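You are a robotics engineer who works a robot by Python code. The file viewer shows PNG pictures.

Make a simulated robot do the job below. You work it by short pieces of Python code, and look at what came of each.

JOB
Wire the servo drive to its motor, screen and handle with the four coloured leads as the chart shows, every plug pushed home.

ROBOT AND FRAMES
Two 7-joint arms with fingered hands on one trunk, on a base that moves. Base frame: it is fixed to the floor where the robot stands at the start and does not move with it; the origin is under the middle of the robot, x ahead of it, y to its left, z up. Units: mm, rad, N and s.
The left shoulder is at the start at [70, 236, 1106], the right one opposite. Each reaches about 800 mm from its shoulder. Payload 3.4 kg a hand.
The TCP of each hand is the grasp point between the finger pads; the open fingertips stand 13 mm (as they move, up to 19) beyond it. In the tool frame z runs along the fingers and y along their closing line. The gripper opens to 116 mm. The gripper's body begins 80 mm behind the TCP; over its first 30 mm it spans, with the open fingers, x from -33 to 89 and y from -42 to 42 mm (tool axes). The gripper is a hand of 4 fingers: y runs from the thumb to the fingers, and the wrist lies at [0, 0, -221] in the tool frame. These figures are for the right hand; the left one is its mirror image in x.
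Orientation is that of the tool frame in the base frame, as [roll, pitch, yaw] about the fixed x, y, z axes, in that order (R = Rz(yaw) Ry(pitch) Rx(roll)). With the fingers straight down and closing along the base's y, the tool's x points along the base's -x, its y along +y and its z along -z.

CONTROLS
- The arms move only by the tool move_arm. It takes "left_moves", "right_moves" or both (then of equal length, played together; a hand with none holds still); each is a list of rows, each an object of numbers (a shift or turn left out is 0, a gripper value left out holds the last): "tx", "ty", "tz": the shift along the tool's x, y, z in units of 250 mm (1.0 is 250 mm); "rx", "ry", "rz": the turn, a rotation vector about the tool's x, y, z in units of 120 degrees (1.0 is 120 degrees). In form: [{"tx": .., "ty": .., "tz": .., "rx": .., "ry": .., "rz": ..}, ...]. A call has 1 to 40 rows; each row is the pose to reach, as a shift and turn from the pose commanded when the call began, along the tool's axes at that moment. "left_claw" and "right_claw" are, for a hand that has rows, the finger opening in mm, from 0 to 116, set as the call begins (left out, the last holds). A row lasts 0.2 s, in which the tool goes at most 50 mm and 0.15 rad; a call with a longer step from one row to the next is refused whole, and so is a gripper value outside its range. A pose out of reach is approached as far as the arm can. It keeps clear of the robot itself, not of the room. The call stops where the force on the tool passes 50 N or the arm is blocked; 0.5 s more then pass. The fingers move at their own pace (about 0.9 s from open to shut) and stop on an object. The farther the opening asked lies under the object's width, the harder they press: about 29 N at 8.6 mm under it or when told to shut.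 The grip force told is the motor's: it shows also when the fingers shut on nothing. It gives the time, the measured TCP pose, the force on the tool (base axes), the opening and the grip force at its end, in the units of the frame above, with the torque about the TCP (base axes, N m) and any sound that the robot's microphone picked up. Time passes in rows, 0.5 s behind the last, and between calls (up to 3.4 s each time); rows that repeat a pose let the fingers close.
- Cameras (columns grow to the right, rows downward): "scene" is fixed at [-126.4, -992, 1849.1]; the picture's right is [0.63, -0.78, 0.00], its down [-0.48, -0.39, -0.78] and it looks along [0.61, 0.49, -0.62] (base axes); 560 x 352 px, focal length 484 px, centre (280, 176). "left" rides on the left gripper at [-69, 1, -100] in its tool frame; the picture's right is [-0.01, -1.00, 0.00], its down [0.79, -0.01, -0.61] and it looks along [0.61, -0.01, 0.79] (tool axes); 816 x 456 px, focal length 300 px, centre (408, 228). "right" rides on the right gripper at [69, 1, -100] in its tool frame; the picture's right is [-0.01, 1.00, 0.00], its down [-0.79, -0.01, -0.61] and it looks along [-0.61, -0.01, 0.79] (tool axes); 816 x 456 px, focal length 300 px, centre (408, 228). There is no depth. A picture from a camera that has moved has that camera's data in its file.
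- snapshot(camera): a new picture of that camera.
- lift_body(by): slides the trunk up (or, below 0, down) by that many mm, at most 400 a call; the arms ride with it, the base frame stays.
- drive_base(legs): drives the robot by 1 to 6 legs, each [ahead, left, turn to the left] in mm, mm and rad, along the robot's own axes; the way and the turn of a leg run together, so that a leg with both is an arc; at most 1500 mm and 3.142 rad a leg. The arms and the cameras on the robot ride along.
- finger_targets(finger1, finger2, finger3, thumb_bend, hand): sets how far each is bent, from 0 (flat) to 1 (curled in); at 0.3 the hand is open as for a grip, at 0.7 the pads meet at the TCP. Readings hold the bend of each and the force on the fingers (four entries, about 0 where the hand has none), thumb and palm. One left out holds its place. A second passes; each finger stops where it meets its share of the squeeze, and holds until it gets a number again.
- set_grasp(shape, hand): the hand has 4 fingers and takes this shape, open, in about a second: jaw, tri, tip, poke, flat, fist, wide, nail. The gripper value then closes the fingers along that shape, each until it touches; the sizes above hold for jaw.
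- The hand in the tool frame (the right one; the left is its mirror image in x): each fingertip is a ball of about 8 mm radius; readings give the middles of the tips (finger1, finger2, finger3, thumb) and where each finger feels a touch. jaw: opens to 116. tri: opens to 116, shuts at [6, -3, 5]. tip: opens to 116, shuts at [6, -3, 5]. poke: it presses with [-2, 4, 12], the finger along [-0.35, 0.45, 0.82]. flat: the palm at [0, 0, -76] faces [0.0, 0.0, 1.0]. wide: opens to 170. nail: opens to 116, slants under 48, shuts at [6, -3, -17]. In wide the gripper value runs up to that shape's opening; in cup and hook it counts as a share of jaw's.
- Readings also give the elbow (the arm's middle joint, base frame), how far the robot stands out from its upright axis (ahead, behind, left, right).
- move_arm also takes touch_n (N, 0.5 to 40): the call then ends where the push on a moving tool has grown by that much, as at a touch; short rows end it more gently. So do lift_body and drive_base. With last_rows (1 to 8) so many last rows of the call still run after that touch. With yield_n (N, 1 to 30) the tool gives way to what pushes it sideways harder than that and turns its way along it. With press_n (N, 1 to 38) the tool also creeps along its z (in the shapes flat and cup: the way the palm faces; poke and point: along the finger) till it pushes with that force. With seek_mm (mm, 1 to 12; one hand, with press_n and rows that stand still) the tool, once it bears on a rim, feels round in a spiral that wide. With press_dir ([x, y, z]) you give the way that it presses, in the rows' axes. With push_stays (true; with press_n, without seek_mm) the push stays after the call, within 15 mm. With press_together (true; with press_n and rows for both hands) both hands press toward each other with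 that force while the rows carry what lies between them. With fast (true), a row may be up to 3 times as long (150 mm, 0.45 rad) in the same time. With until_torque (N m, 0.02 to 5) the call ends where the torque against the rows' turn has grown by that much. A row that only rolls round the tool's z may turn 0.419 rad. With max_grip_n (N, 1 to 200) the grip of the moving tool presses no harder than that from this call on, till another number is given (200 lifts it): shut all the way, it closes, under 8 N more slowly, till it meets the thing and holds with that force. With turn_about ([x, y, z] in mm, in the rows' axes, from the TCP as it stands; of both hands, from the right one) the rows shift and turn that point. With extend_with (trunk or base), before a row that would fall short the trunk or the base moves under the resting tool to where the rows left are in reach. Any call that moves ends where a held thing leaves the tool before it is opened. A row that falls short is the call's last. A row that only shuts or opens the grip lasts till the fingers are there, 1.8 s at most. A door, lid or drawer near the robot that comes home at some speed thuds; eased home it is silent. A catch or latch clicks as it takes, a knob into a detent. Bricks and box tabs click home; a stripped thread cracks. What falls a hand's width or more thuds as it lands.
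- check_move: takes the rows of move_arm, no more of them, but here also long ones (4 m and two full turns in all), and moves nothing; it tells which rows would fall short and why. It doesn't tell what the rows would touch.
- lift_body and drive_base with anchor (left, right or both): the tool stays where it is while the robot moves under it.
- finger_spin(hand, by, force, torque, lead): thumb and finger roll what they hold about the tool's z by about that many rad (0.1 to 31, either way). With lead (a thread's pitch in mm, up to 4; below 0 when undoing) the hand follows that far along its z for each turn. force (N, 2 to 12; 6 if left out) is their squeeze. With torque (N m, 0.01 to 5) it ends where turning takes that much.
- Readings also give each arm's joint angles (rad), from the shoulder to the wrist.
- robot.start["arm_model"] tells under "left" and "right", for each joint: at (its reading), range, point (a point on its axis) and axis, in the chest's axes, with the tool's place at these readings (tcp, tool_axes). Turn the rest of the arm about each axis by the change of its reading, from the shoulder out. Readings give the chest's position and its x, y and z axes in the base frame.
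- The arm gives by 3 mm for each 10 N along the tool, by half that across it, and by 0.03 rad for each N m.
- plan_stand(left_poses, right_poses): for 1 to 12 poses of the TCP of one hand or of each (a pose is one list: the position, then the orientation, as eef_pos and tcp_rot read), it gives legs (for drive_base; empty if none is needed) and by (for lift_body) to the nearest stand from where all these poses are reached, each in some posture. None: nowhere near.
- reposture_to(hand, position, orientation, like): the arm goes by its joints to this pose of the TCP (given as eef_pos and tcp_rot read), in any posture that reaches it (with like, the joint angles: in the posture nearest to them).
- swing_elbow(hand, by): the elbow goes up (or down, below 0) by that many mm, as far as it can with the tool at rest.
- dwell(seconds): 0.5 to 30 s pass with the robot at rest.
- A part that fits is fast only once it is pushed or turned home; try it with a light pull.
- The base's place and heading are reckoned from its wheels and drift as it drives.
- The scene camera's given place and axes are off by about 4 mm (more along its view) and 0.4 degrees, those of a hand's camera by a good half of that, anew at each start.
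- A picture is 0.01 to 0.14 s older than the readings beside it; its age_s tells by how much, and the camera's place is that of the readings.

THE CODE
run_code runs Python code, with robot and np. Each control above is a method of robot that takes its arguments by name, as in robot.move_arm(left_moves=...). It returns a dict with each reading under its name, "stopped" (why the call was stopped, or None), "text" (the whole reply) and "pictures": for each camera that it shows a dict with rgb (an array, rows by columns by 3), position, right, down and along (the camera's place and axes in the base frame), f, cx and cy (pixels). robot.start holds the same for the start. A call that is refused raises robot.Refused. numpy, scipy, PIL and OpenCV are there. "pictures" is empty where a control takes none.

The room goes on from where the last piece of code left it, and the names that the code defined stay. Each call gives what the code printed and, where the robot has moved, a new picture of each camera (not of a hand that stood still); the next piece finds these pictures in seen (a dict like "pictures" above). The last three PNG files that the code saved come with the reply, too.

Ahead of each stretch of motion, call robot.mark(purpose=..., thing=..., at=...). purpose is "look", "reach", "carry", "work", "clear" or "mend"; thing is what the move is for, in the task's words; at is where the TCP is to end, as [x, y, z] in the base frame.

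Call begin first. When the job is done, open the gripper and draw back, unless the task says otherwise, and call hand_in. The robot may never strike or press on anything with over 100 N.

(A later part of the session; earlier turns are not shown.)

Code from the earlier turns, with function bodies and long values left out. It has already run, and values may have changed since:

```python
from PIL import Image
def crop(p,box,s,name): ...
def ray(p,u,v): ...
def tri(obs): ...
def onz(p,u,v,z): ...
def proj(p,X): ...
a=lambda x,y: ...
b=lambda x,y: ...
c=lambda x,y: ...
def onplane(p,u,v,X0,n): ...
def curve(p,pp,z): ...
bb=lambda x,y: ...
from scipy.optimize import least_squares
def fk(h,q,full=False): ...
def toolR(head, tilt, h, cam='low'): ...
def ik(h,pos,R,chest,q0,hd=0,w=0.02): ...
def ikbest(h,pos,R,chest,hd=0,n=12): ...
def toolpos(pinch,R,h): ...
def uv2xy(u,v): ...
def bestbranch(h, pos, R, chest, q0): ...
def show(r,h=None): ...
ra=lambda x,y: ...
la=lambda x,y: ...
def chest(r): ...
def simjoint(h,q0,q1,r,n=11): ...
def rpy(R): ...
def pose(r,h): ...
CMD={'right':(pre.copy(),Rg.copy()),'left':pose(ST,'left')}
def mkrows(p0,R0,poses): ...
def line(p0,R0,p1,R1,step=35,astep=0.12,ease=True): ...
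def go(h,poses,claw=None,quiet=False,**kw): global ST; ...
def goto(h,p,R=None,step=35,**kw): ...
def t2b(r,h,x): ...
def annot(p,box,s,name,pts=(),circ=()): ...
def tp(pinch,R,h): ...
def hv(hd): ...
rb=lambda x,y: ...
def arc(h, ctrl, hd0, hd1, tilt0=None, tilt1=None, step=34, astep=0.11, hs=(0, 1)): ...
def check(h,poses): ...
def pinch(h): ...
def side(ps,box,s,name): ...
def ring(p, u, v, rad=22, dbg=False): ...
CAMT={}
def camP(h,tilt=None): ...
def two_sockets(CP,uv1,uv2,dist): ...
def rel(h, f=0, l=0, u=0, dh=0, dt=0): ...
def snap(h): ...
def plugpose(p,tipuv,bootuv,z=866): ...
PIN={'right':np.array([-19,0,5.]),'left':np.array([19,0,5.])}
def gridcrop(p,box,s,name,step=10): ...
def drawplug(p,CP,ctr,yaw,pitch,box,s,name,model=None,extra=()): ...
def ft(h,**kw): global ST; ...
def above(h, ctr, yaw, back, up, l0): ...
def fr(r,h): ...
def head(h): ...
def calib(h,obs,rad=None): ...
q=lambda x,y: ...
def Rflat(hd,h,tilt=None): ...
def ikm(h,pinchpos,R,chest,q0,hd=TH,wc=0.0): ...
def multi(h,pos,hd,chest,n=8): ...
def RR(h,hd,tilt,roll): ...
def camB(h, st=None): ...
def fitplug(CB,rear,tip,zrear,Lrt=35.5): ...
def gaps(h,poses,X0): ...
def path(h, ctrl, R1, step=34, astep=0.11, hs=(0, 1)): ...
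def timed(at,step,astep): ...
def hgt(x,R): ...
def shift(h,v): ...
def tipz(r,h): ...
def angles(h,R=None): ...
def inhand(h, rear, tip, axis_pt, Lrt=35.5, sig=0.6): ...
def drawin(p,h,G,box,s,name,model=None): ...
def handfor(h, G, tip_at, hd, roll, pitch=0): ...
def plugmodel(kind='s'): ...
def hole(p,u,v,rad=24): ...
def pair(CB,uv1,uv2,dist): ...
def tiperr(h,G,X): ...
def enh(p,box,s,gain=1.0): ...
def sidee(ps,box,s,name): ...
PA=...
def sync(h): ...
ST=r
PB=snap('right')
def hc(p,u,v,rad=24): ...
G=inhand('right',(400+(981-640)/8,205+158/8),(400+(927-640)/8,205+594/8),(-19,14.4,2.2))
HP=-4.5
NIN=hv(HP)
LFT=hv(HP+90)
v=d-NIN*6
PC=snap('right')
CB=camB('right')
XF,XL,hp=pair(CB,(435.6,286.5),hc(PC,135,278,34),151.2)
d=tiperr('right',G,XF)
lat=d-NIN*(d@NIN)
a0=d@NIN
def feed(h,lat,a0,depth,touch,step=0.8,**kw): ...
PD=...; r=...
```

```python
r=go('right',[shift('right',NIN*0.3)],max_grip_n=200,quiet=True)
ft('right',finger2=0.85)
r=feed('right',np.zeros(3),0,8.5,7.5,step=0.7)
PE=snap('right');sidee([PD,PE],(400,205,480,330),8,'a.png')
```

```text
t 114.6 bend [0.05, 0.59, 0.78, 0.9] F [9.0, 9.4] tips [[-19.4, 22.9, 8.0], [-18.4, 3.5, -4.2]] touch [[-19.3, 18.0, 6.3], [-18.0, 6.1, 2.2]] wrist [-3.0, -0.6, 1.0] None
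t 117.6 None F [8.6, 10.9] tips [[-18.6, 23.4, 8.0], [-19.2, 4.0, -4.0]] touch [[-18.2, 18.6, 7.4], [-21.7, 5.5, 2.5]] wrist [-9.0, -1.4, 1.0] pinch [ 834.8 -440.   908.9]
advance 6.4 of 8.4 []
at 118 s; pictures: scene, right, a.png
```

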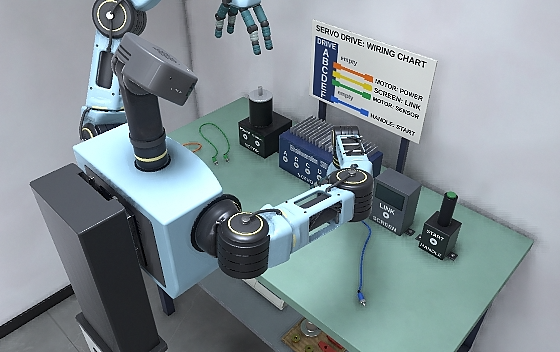

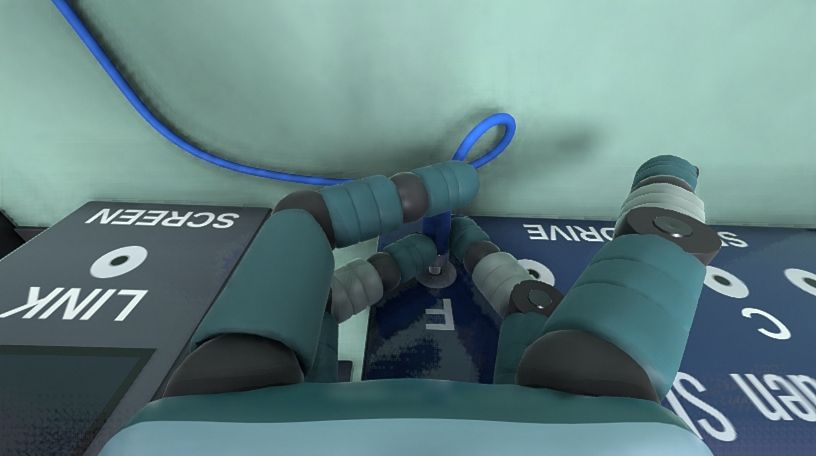

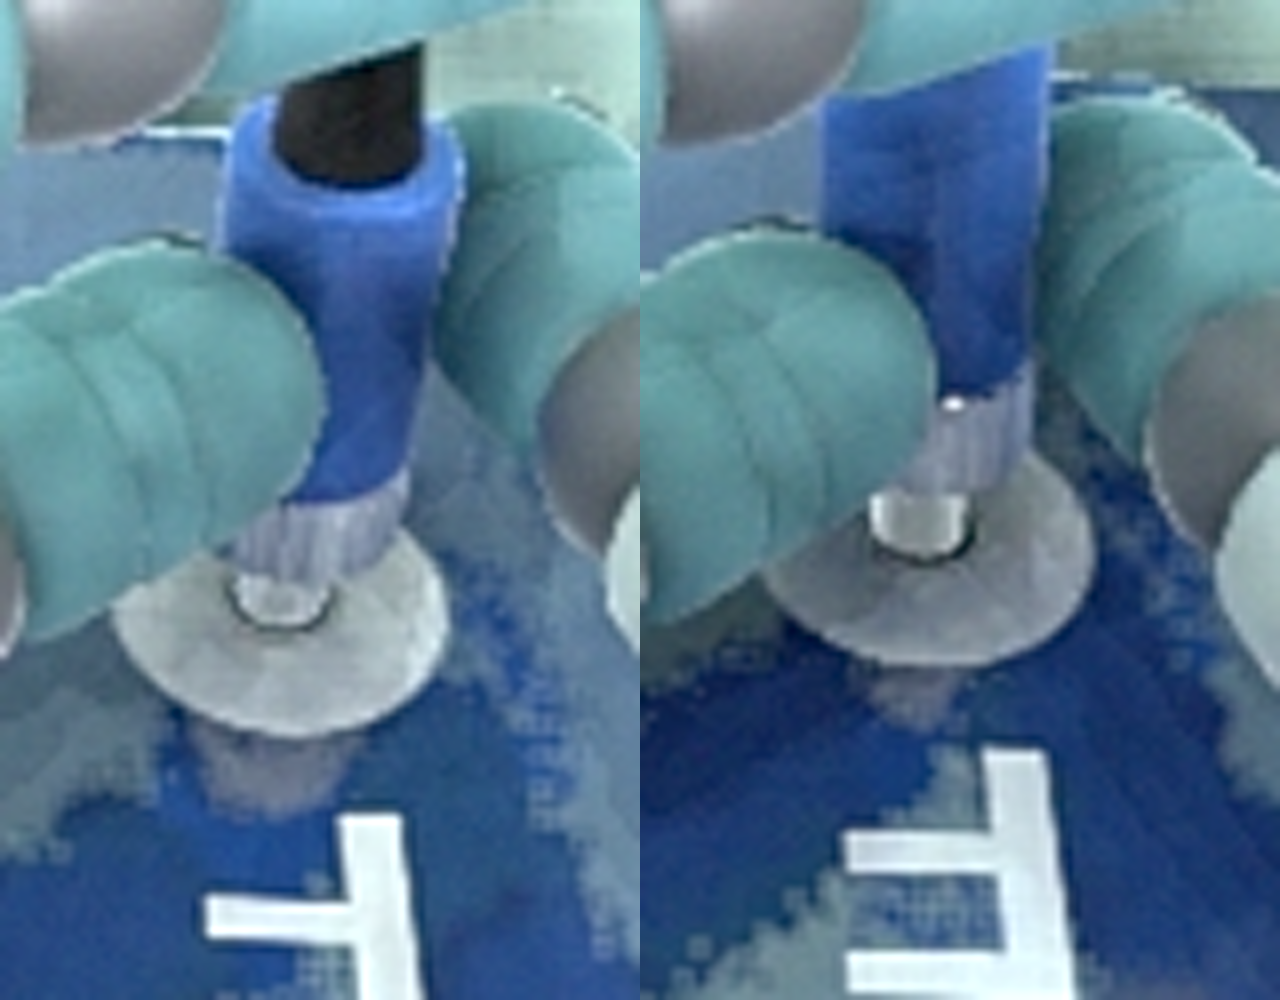

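```python
def pdir(h): return (CMD[h][1].T@NIN).tolist()
CMD['right']=(CMD['right'][0],CMD['right'][1])
v=np.array([0,0,4.8])+LFT*1.7
r=go('right',[shift('right',v*s) for s in (0.15,0.35,0.55,0.75,0.9,1,1,1)],press_n=7,press_dir=pdir('right'),quiet=True);fr(r,'right');print(r['right_finger forces'])
print([l for l in r['text'].split('\n') if not l.startswith(('left_','right_'))])
PF=snap('right');sidee([PE,PF],(400,205,480,330),8,'a.png')
```

```text
t 119.5 None F [7.7, 10.1] tips [[-18.6, 23.4, 8.0], [-19.2, 4.0, -4.0]] touch [[-17.7, 18.7, 6.2], [-21.3, 6.0, 4.3]] wrist [-6.1, -1.0, -0.8] pinch [ 836.  -440.5  914. ]
[0.0, 7.7, 10.1, 0.0, 0.0, 0.0]
['time_s: 119.5', "right joints allow a turn about the tool's z of: [3.84, -2.094]", 'trunk travel left (down, up): [-729.0, 211.0]', 'robot x, y, heading: [247.4, -327.4, -0.097]', 'stands out: [627.0, 263.0, 345.0, 335.0]', 'chest position: [247.2, -327.4, 1222.8]', 'chest axes: [[0.9954, -0.0958, -0.0018], [0.0958, 0.9954, 0.0004], [0.0017, -0.0006, 1.0]]']
at 119 s; pictures: scene, right, a.png
```

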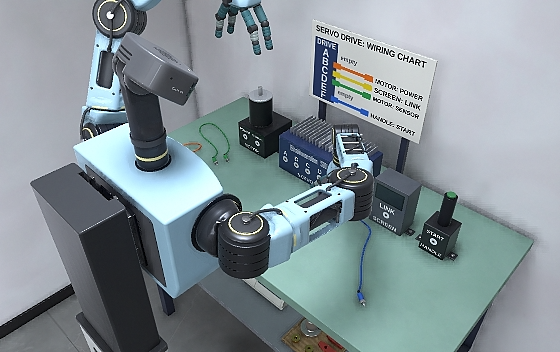

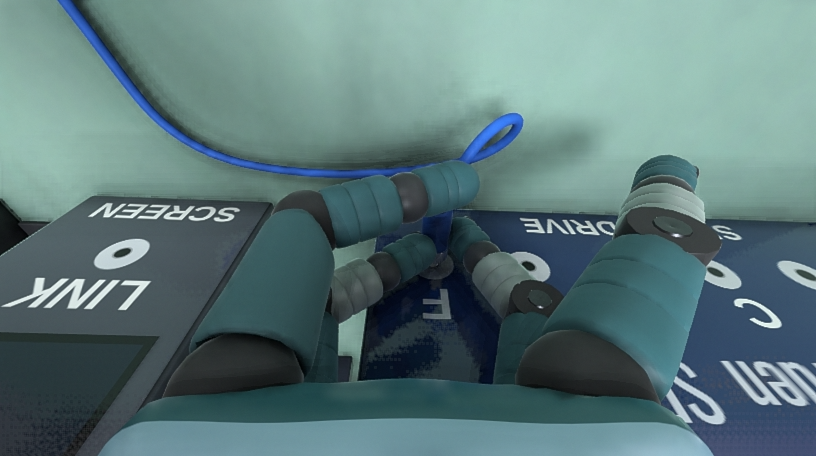

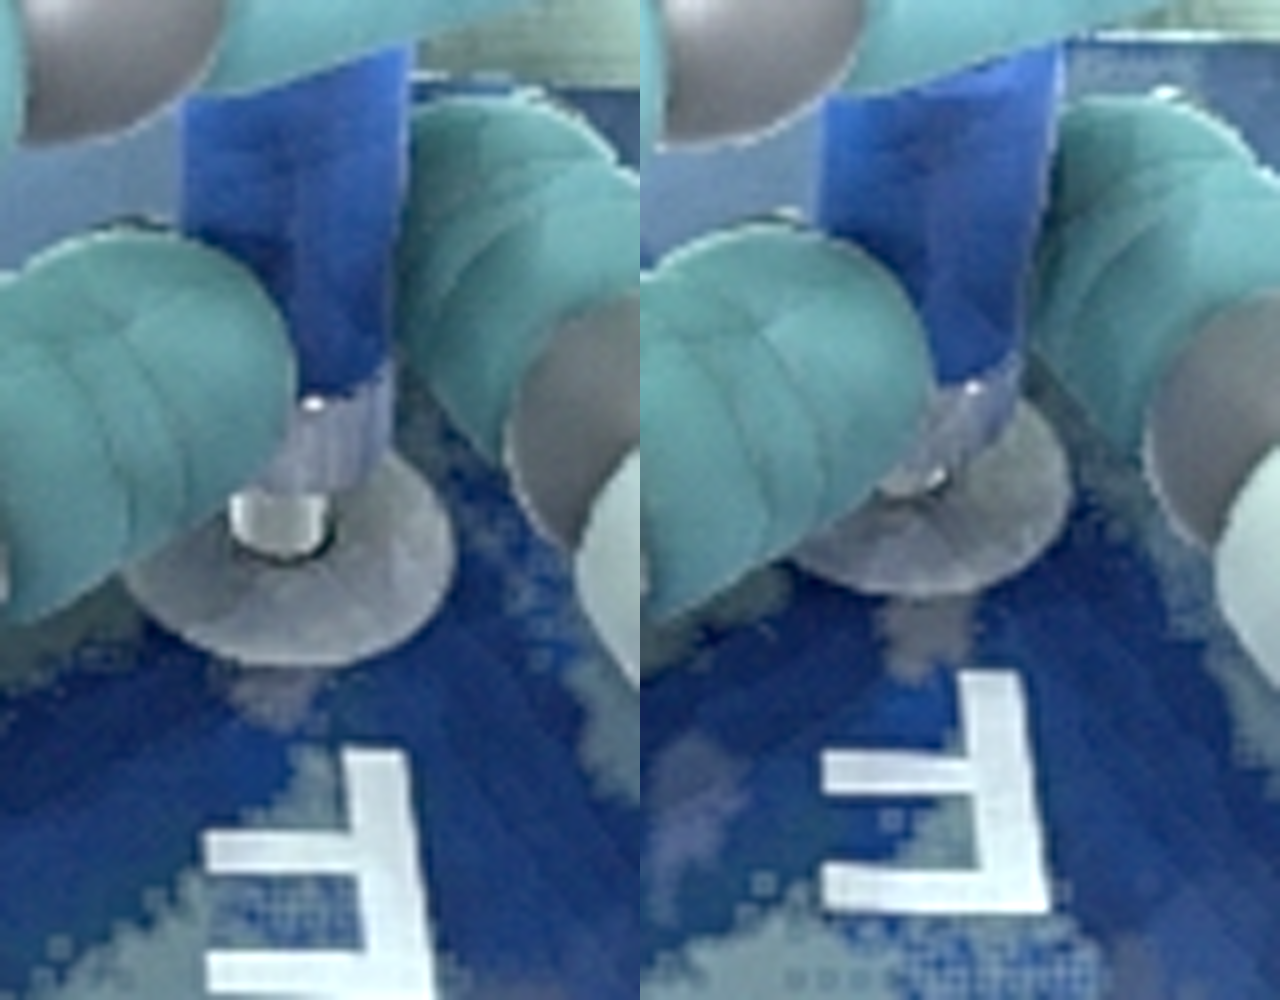

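```python
def panelfit(p,h,R,uvs,offs):
    # sockets with known offsets along the row (first is the target, offset 0): target's place in the tool frame
    C=CAMT[h];nt=R.T@NIN;lt=R.T@LFT;ut=R.T@np.array([0,0,1.])
    def res(x):
        l2=lt+x[3]*nt+x[4]*ut
        return np.r_[np.concatenate([proj(C,x[:3]+l2*o[0]+nt*o[1])-uv for uv,o in zip(uvs,offs)])/0.3,x[3]/0.03,x[4]/0.005]
    s=least_squares(res,np.r_[nt*45,0,0]);return s.x,np.abs(res(s.x)[:-2]).max()*0.3
R=CMD['right'][1]
for nm,p_,l_,c_ in [('C',PC,(135,278),None),('D',PD,(128,271),None),('E',PE,(119,261),(727,283)),('F',PF,(123,253),(722,274))]:
    if c_ is None: continue
    x,e=panelfit(p_,'right',R,[hc(p_,*l_,36),hc(p_,*c_,32)],[(-151.2,-1.1),(145.8,0)]);print(nm,x.round(2),e,proj(CAMT['right'],x[:3]))
    Xh=x[:3];n=R.T@NIN
    for lab,uv in (('collar top edge',{'E':(400+280/8,205+493/8),'F':(400+(912-640)/8,205+470/8)}[nm]),('body top edge',{'E':(400+290/8,205+402/8),'F':(400+(925-640)/8,205+392/8)}[nm])):
        X=onplane(CAMT['right'],*uv,Xh+np.array([0,0,-6.2]),np.array([0,0,1.]));print('   ',lab,'from panel',round((Xh-X)@n,1))
```

```text
E [-37.64  13.     3.02   0.     0.  ] 0.0004068690268468345 [435.68075035 271.87363165]
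    collar top edge from panel 9.9
    body top edge from panel 16.9
Traceback (most recent call last):
  File "code76", line 12, in <module>
    x,e=panelfit(p_,'right',R,[hc(p_,*l_,36),hc(p_,*c_,32)],[(-151.2,-1.1),(145.8,0)]);print(nm,x.round(2),e,proj(CAMT['right'],x[:3]))
                                             ~~^^^^^^^^^^^
  File "code72", line 3, in hc
    o=[x for x in ring(p,u,v,rad) if x[0]=='hole'];return o[0][1:3]
                                                          ~^^^
IndexError: list index out of range
at 119 s; pictures: none, as the robot has not moved
```

```python
def hc(p,u,v,rad=24):
    o=ring(p,u,v,rad);h_=[x for x in o if x[0]=='hole']
    if h_: return h_[0][1:3]
    print('no hole near',u,v,o);return (o[0][1],o[0][2]-0.9)
print(ring(PF,123,253,36),ring(PF,722,274,32),ring(PF,720,274,26))
crop(PF,(670,240,816,310),8,'a.png')
```

```text
[('ring', 121.83, 254.06, 24.2, 58.4), ('hole', 122.35, 252.87, 8.2, 19.6)] [('ring', 721.34, 276.03, 21.9, 41.1)] [('ring', 721.32, 276.03, 21.9, 41.0), ('hole', 715.39, 272.18, 7.2, 19.3)]
at 119 s; pictures: a.png
```

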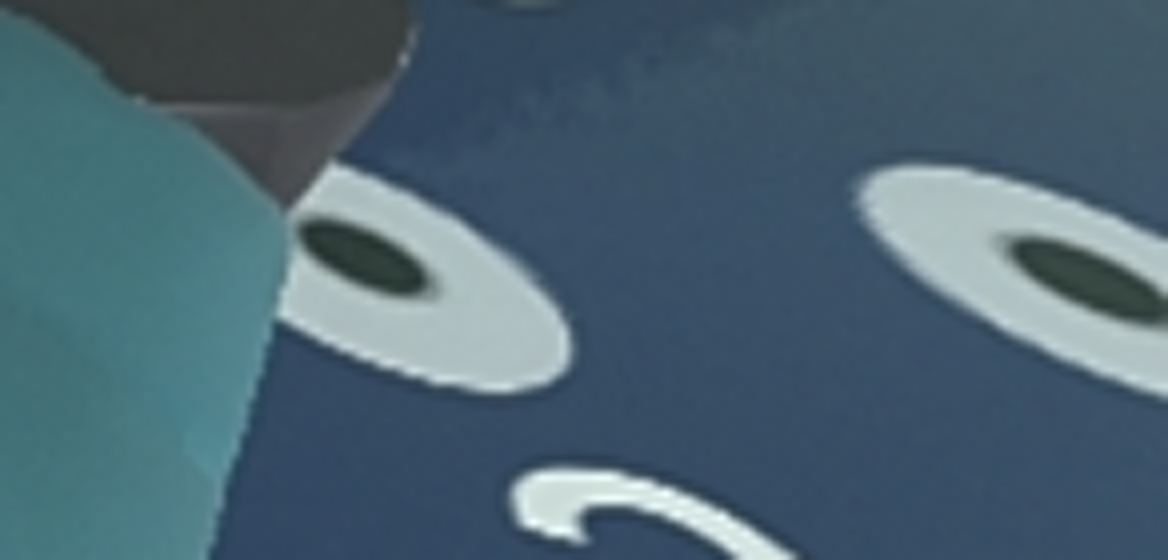

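```python
x,e=panelfit(PF,'right',R,[(122.35,252.87),(715.5,272.2)],[(-151.2,-1.1),(145.8,0)]);print(x.round(2),proj(CAMT['right'],x[:3]))
Xh=x[:3];n=R.T@NIN
for lab,uv in (('collar top edge',(400+(912-640)/8,205+470/8)),('body top edge',(400+(925-640)/8,205+392/8))):
    X=onplane(CAMT['right'],*uv,Xh+np.array([0,0,-6.2])+0*n,R.T@np.array([0,0,1.]));print('   ',lab,'from panel',round((Xh-X)@n,1))
x,e=panelfit(PD,'right',R,[hc(PD,128,271,36),(435.3,279.9)],[(-151.2,-1.1),(0,0)]);print('D',x.round(2));Xh=x[:3]
for lab,uv in (('collar top edge',(400+(925-640)/8,205+582/8)),('body top edge',(400+(935-640)/8,205+503/8))):
    X=onplane(CAMT['right'],*uv,Xh+np.array([0,0,-6.2]),R.T@np.array([0,0,1.]));print('   ',lab,'from panel',round((Xh-X)@n,1))
Image.fromarray(enh(PF,(405,215,475,290),14)).save('a.png')
```

```text
[-36.17  12.05   7.21   0.     0.  ] [433.29627299 263.76521548]
    collar top edge from panel 6.4
    body top edge from panel 12.7
D [-43.9   13.13   3.5   -0.    -0.  ]
    collar top edge from panel 8.6
    body top edge from panel 15.3
at 119 s; pictures: a.png
```

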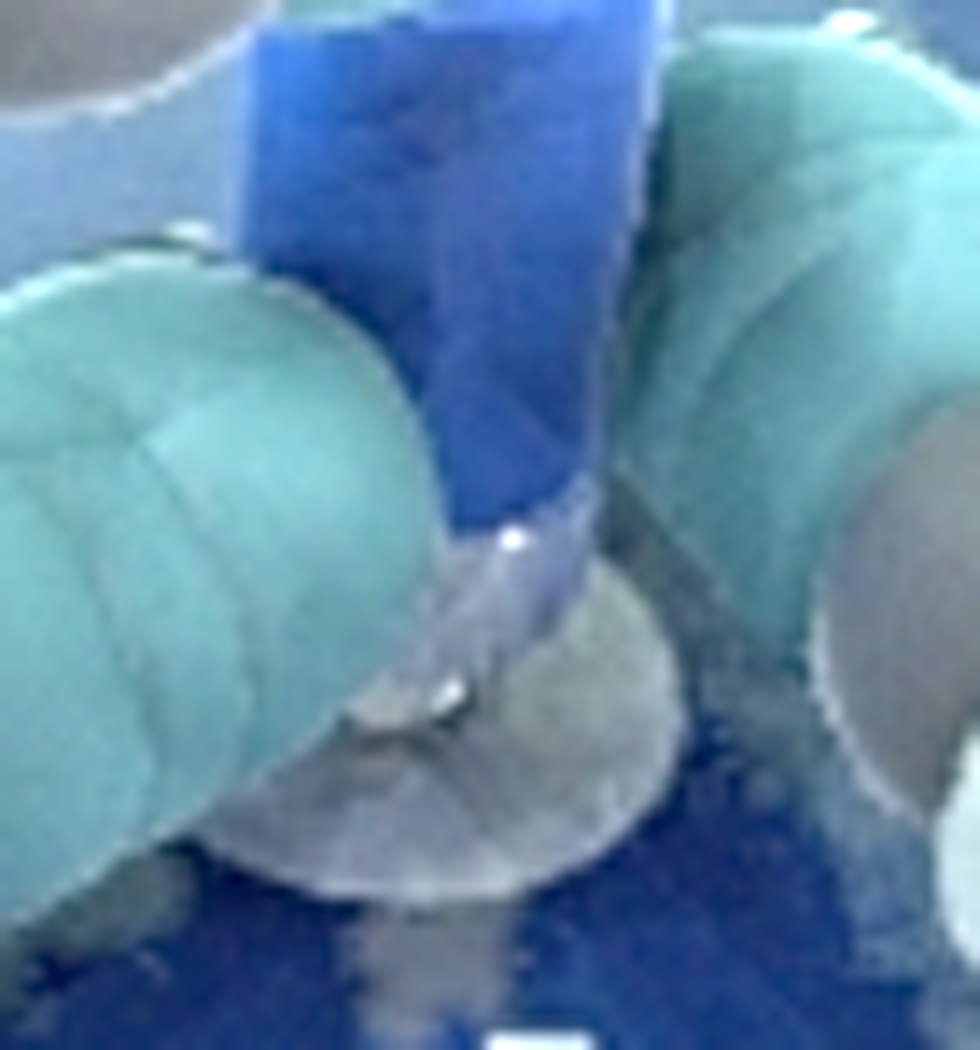

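```python
def sounds(r): return [l for l in r['text'].split('\n') if not l.startswith(('left_','right_','time_s','right joints','left joints','trunk travel','robot x','stands out','chest '))]
r=go('right',[shift('right',(0,0,0))]*7,press_n=8,press_dir=pdir('right'),quiet=True);fr(r,'right');print(r['right_finger forces'],sounds(r))
PG=snap('right');sidee([PF,PG],(400,205,480,330),8,'a.png')
```

```text
t 121.3 None F [7.9, 10.4] tips [[-18.6, 23.4, 8.0], [-19.2, 4.0, -4.0]] touch [[-18.9, 18.0, 6.8], [-22.3, 6.1, 4.4]] wrist [-7.5, -1.1, 0.7] pinch [ 837.2 -439.   914. ]
[0.0, 7.9, 10.4, 0.1, 0.1, 0.1] []
at 122 s; pictures: scene, a.png
```

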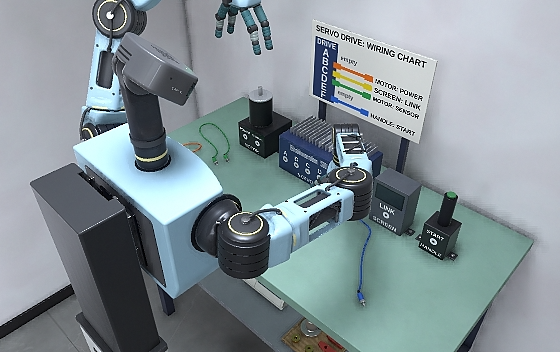

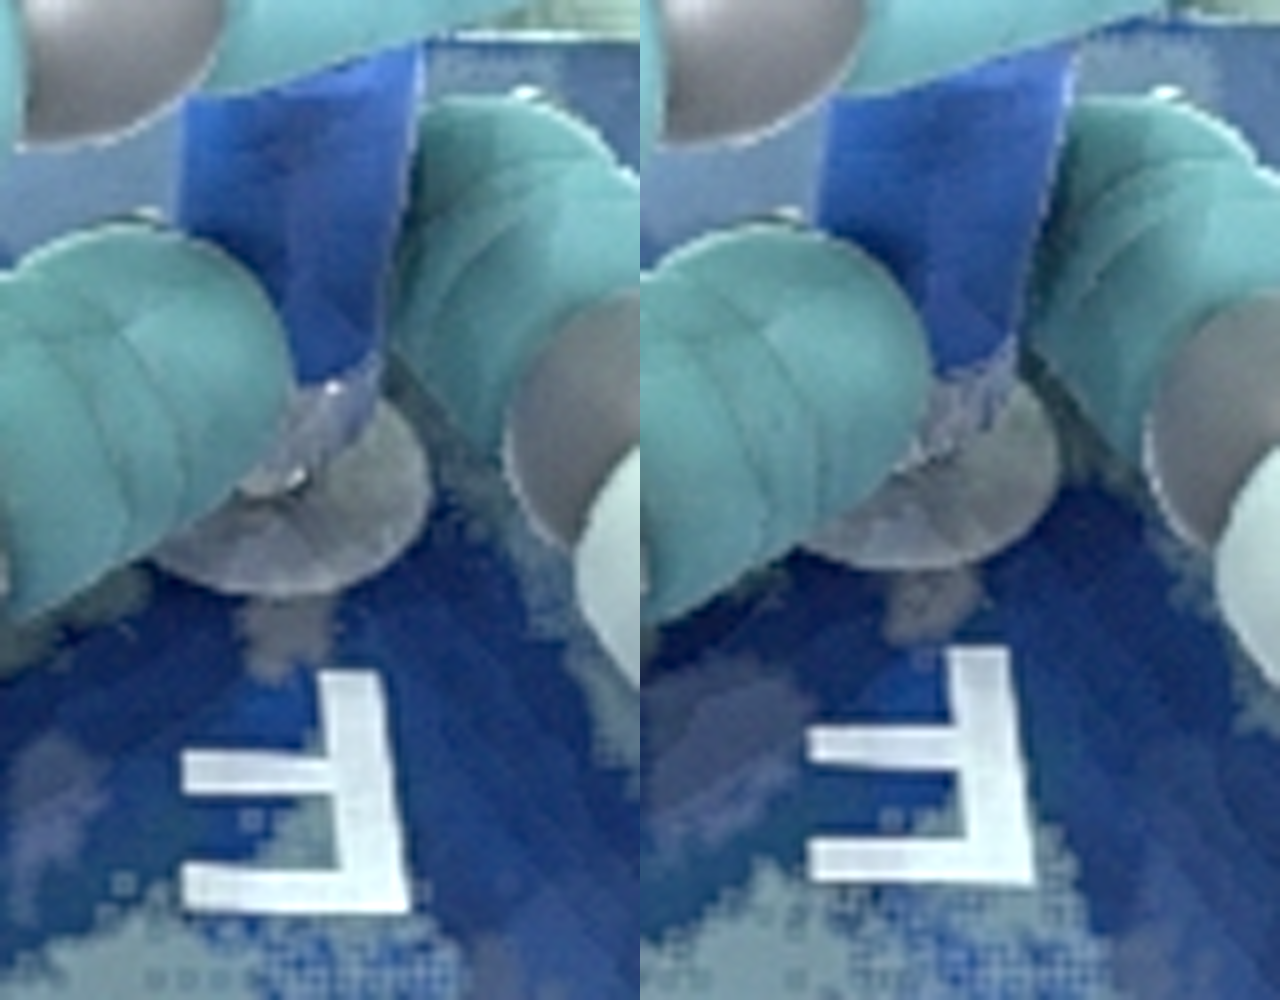

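```python
def F3(r,h): f=np.array(r[h+'_wrist_force']);return np.array([f@NIN,f@LFT,f[2]]).round(1)
v=-NIN*1.8-LFT*1.0
r=go('right',[shift('right',v*s) for s in (0.5,1,1,1)],quiet=True);fr(r,'right');print(F3(r,'right'))
PH=snap('right');sidee([PG,PH],(400,205,480,330),8,'a.png')
```

```text
t 122.5 None F [8.5, 9.2] tips [[-18.6, 23.4, 8.0], [-19.2, 4.0, -4.0]] touch [[-18.3, 18.8, 6.6], [-22.0, 6.2, 3.8]] wrist [-1.6, -0.5, -1.1] pinch [ 837.2 -439.3  913.9]
[-1.6 -0.6 -1.1]
at 123 s; pictures: scene, a.png
```

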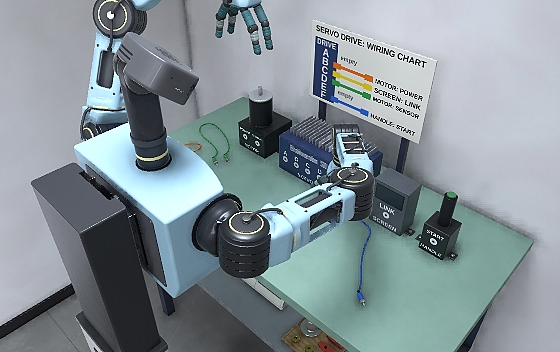

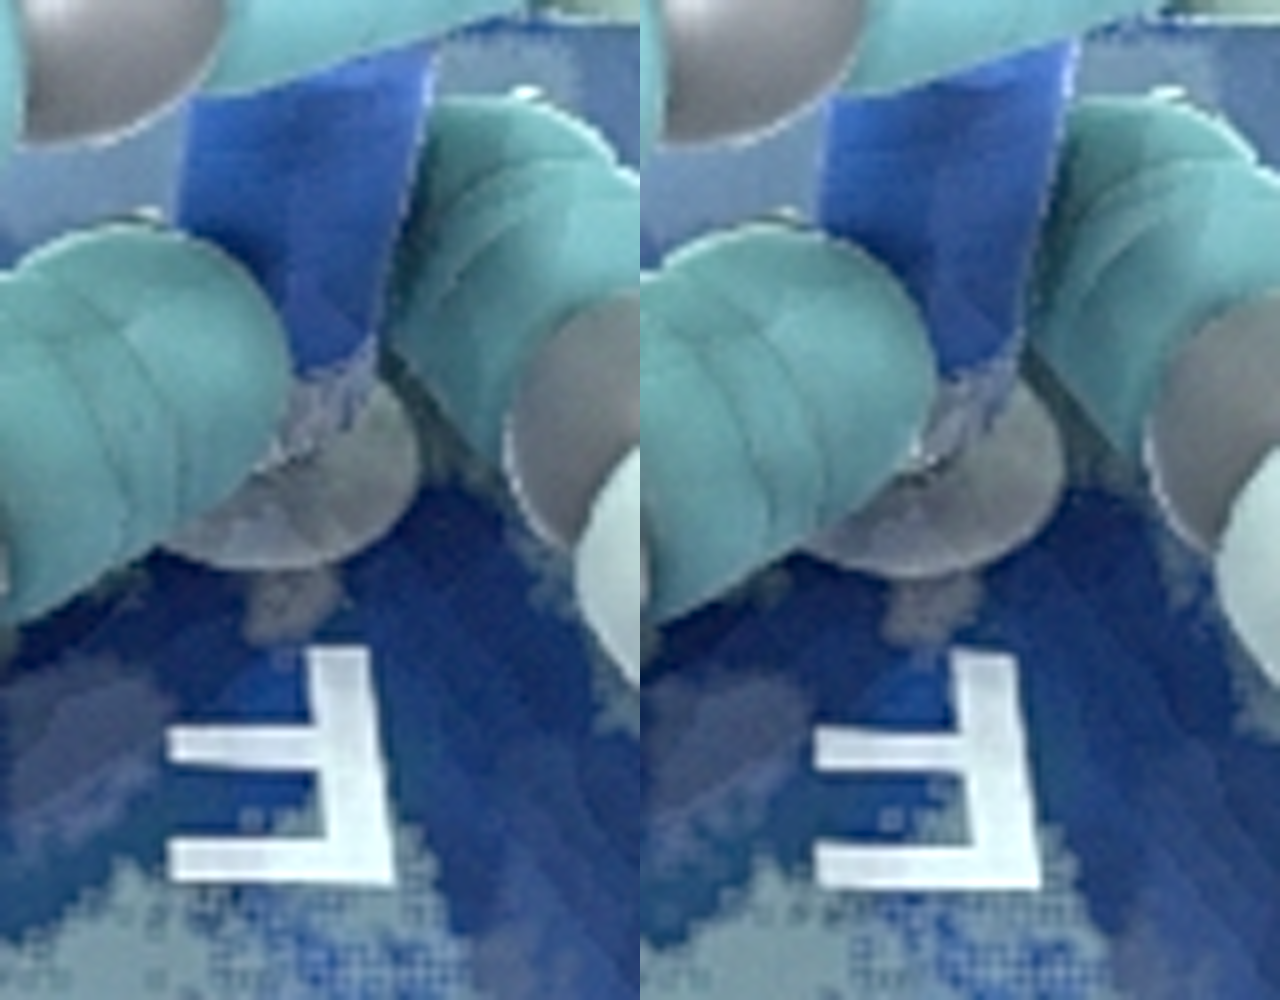

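```python
v=-NIN*1.2
r=go('right',[shift('right',v*s) for s in (1,1,1,1)],quiet=True);fr(r,'right');print(F3(r,'right'))
PI=snap('right');sidee([PH,PI],(400,205,480,330),8,'a.png')
```

```text
t 124.0 None F [8.9, 9.3] tips [[-18.6, 23.4, 8.0], [-19.2, 4.0, -4.0]] touch [[-18.4, 18.4, 6.3], [-20.8, 5.9, 4.4]] wrist [2.1, -0.3, 0.0] pinch [ 838.4 -440.2  914.4]
[ 2.1 -0.1  0. ]
at 124 s; pictures: scene, a.png
```

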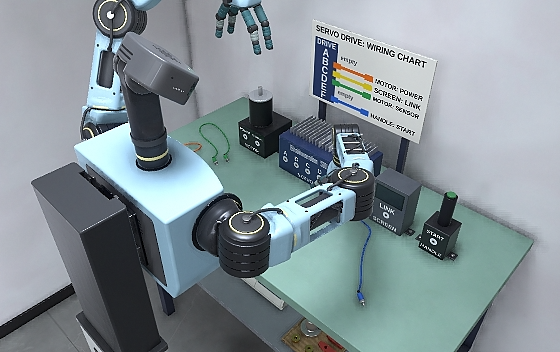

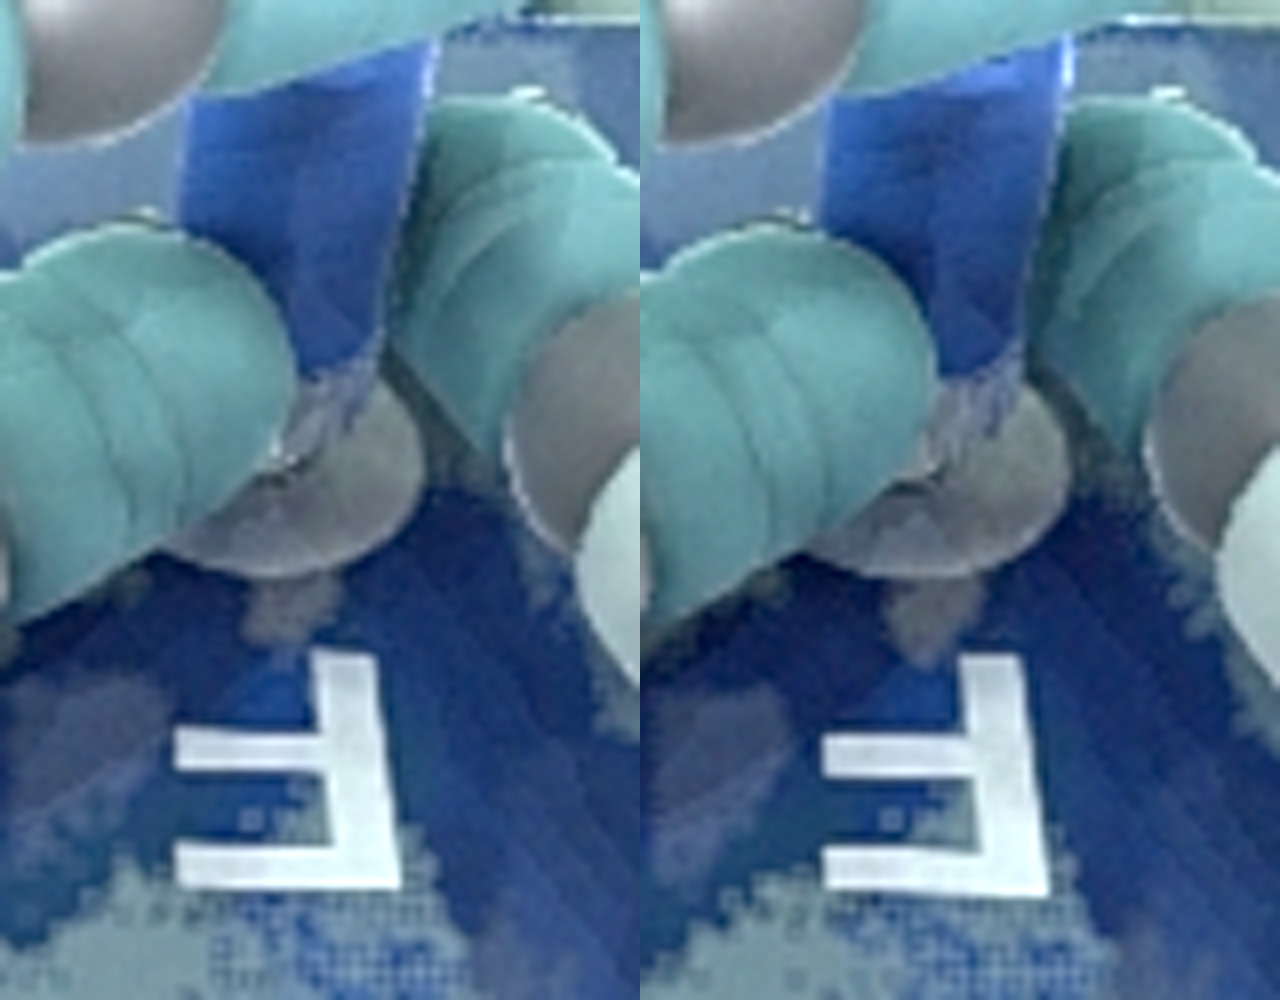

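```python
r=go('right',[shift('right',NIN*0.6)],quiet=True)
ft('right',finger2=0.515)
PJ=snap('right')
sidee([PI,PJ],(400,195,480,320),8,'a.png')
```

```text
t 125.7 bend [0.05, 0.51, 0.77, 0.9] F [0.1, 0.1] tips [[-19.6, 34.9, 8.8], [-19.1, 4.1, -3.4]] touch [0, 0] wrist [0.4, 0.0, -0.2] None
at 126 s; pictures: scene, a.png
```

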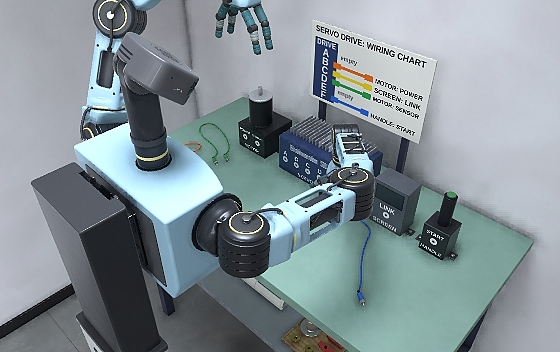

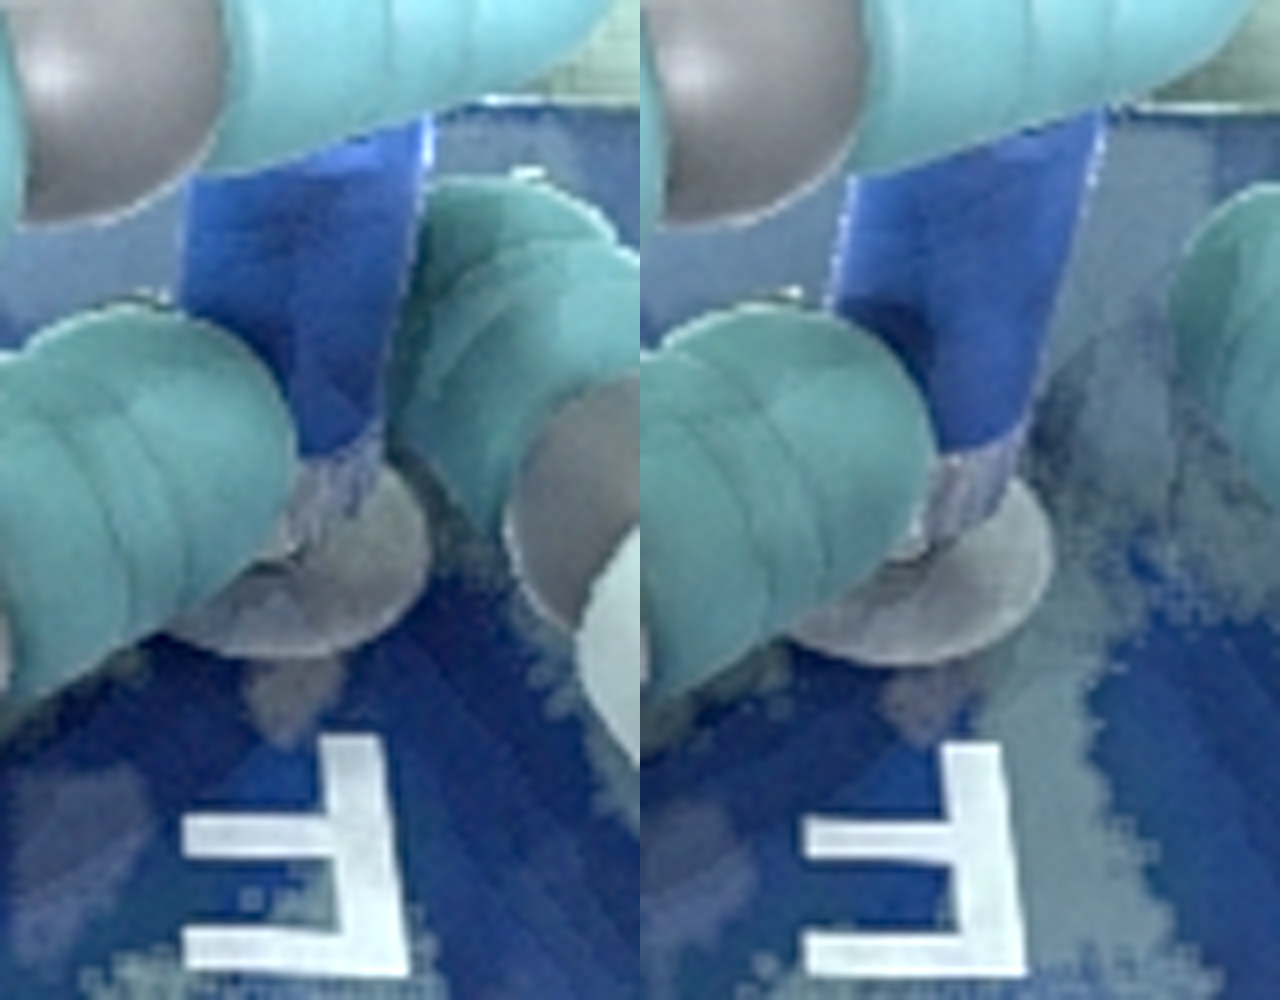

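```python
v=-LFT*5.8+np.array([0,0,-3.4])
r=go('right',[shift('right',v*0.6),shift('right',v-NIN*3),shift('right',v-NIN*12),shift('right',v-NIN*21),shift('right',v-NIN*25)],quiet=True);fr(r,'right')
PK=snap('right');sidee([PK],(385,195,515,330),9,'a.png')
```

```text
t 127.4 None F [0.0, 0.0] tips [[-18.4, 35.5, 5.3], [-19.0, 4.7, -4.6]] touch [0, 0] wrist [0.0, 0.0, 0.3] pinch [ 809.7 -442.5  911. ]
at 128 s; pictures: scene, right, a.png
```

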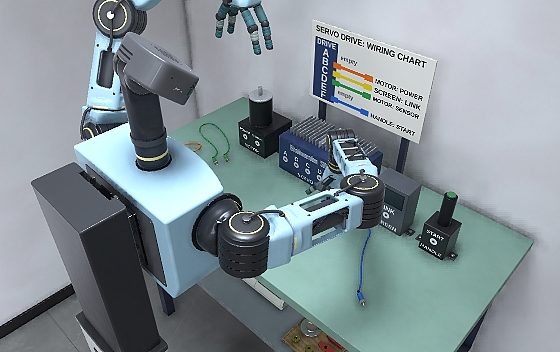

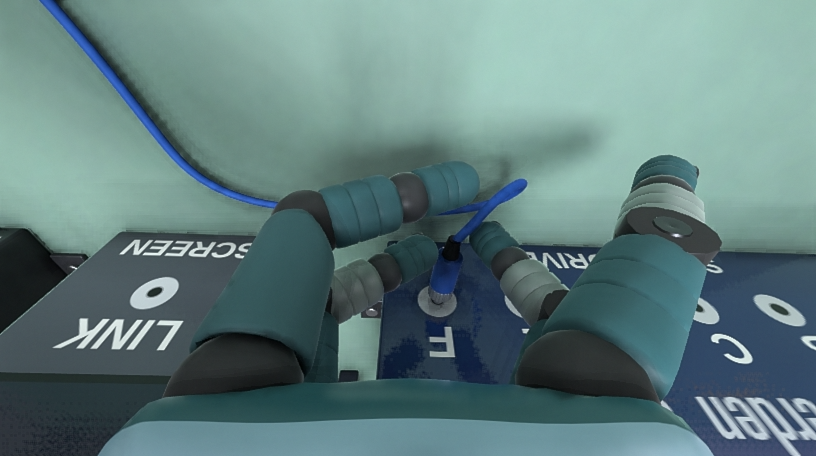

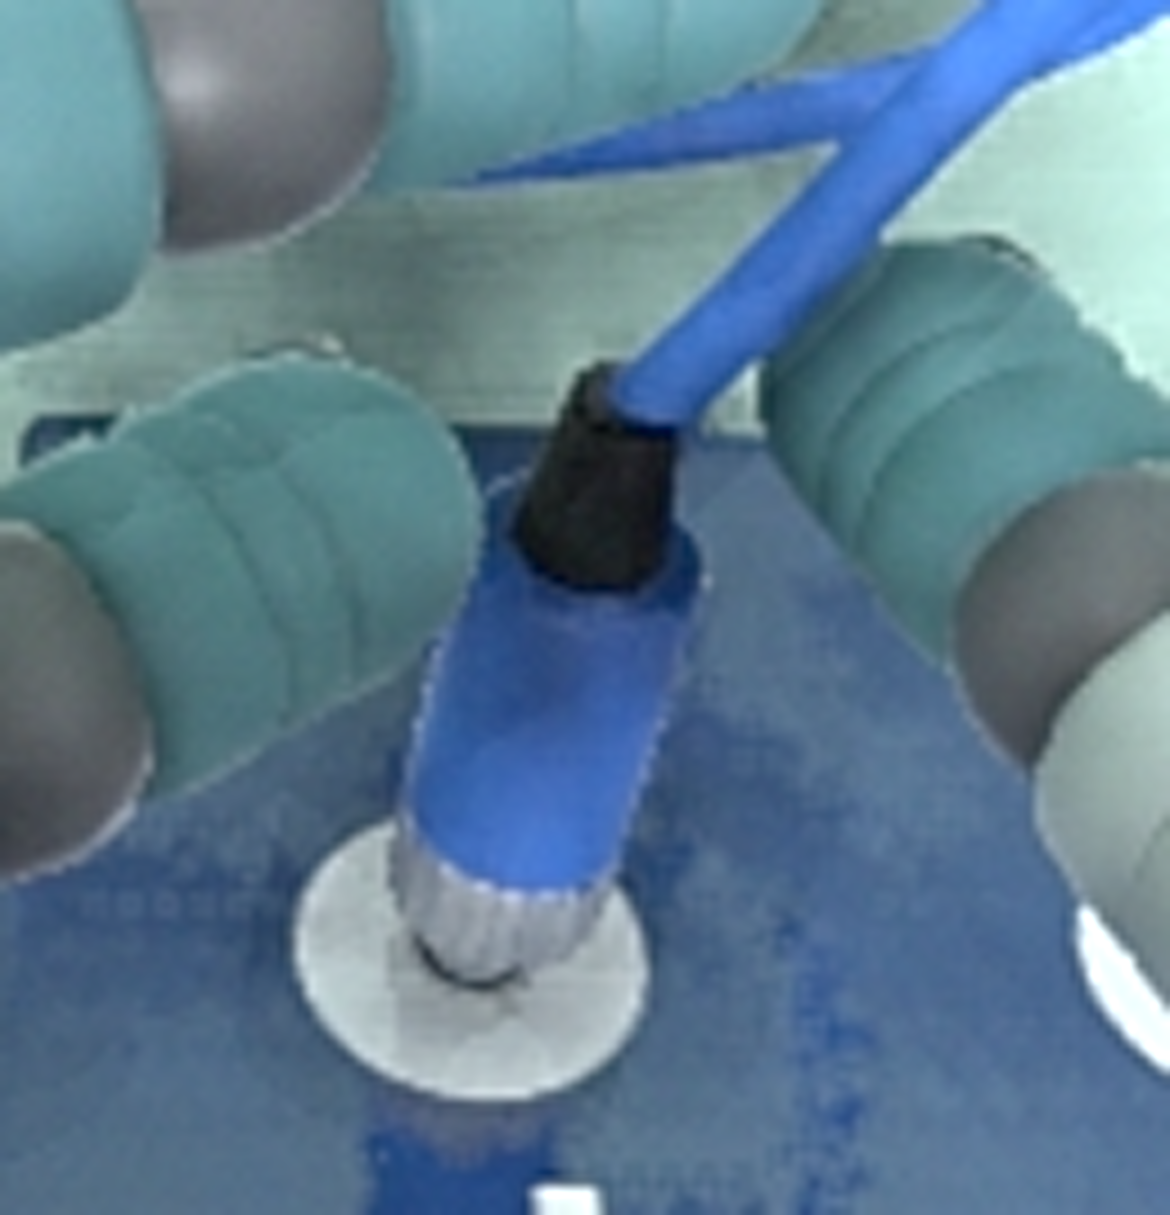

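```python
R=CMD['right'][1];n=R.T@NIN;lt=R.T@LFT;ut=R.T@np.array([0,0,1.])
x,e=panelfit(PK,'right',R,[hc(PK,155,293,34),hc(PK,779,311,36)],[(-151.2,-1.1),(194.4,0)]);Xh=x[:3];print(Xh.round(1),proj(CAMT['right'],Xh),'ring seen at',385+472/9,195+957/9)
A=onplane(CAMT['right'],385+590/9,195+543/9,Xh,ut);print('rear',A.round(1),'from panel',(Xh-A)@n,'left of axis',(A-Xh)@lt)
ax=(Xh-A)/np.linalg.norm(Xh-A)
drawin(PK,'right',dict(rear=A,ax=ax),(405,225,485,325),8,'a.png')
```

```text
[-62.5  14.6   5.3] [436.23820516 300.8453942 ] ring seen at 437.44444444444446 301.3333333333333
rear [-27.7  19.7   4.2] from panel 34.9938438083702 left of axis 3.1410009351028334
at 128 s; pictures: a.png
```

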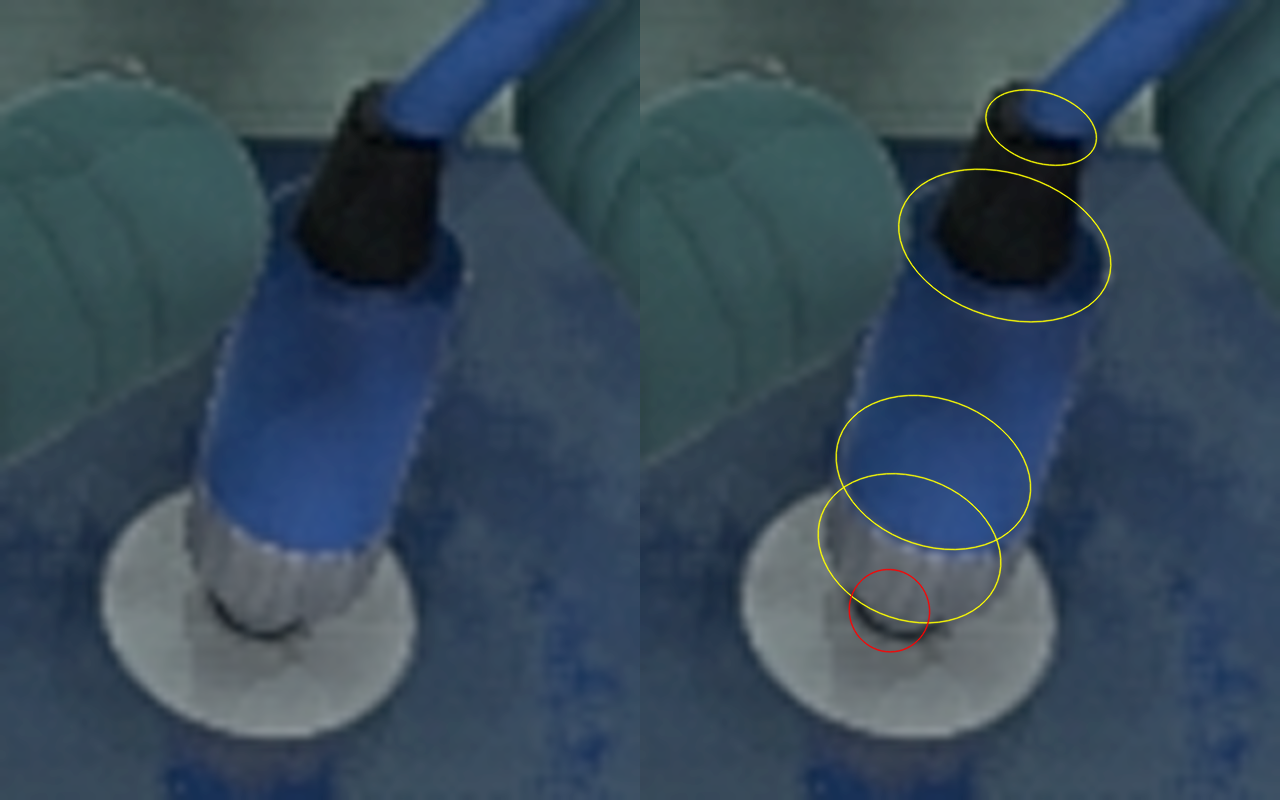

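```python
v=NIN*3.0+LFT*4.4+np.array([0,0,-3.0])
r=go('right',[shift('right',v*0.5),shift('right',v)],max_grip_n=30,quiet=True);fr(r,'right')
ft('right',finger2=0.78);print(F3(ST,'right'))
PL=snap('right');sidee([PK,PL],(400,205,490,330),7,'a.png')
```

```text
t 132.2 None F [0.1, 0.0] tips [[-19.3, 35.7, 4.9], [-19.0, 4.7, -4.6]] touch [0, 0] wrist [-0.2, 0.4, -0.6] pinch [ 812.3 -439.2  909.1]
t 134.2 bend [0.05, 0.62, 0.77, 0.9] F [6.9, 9.8] tips [[-19.8, 19.7, 3.6], [-18.5, 3.2, -3.3]] touch [[-18.9, 15.0, 3.0], [-19.0, 8.6, -0.5]] wrist [-2.5, -0.3, 0.7] None
[-2.5 -0.5  0.7]
at 134 s; pictures: scene, right, a.png
```

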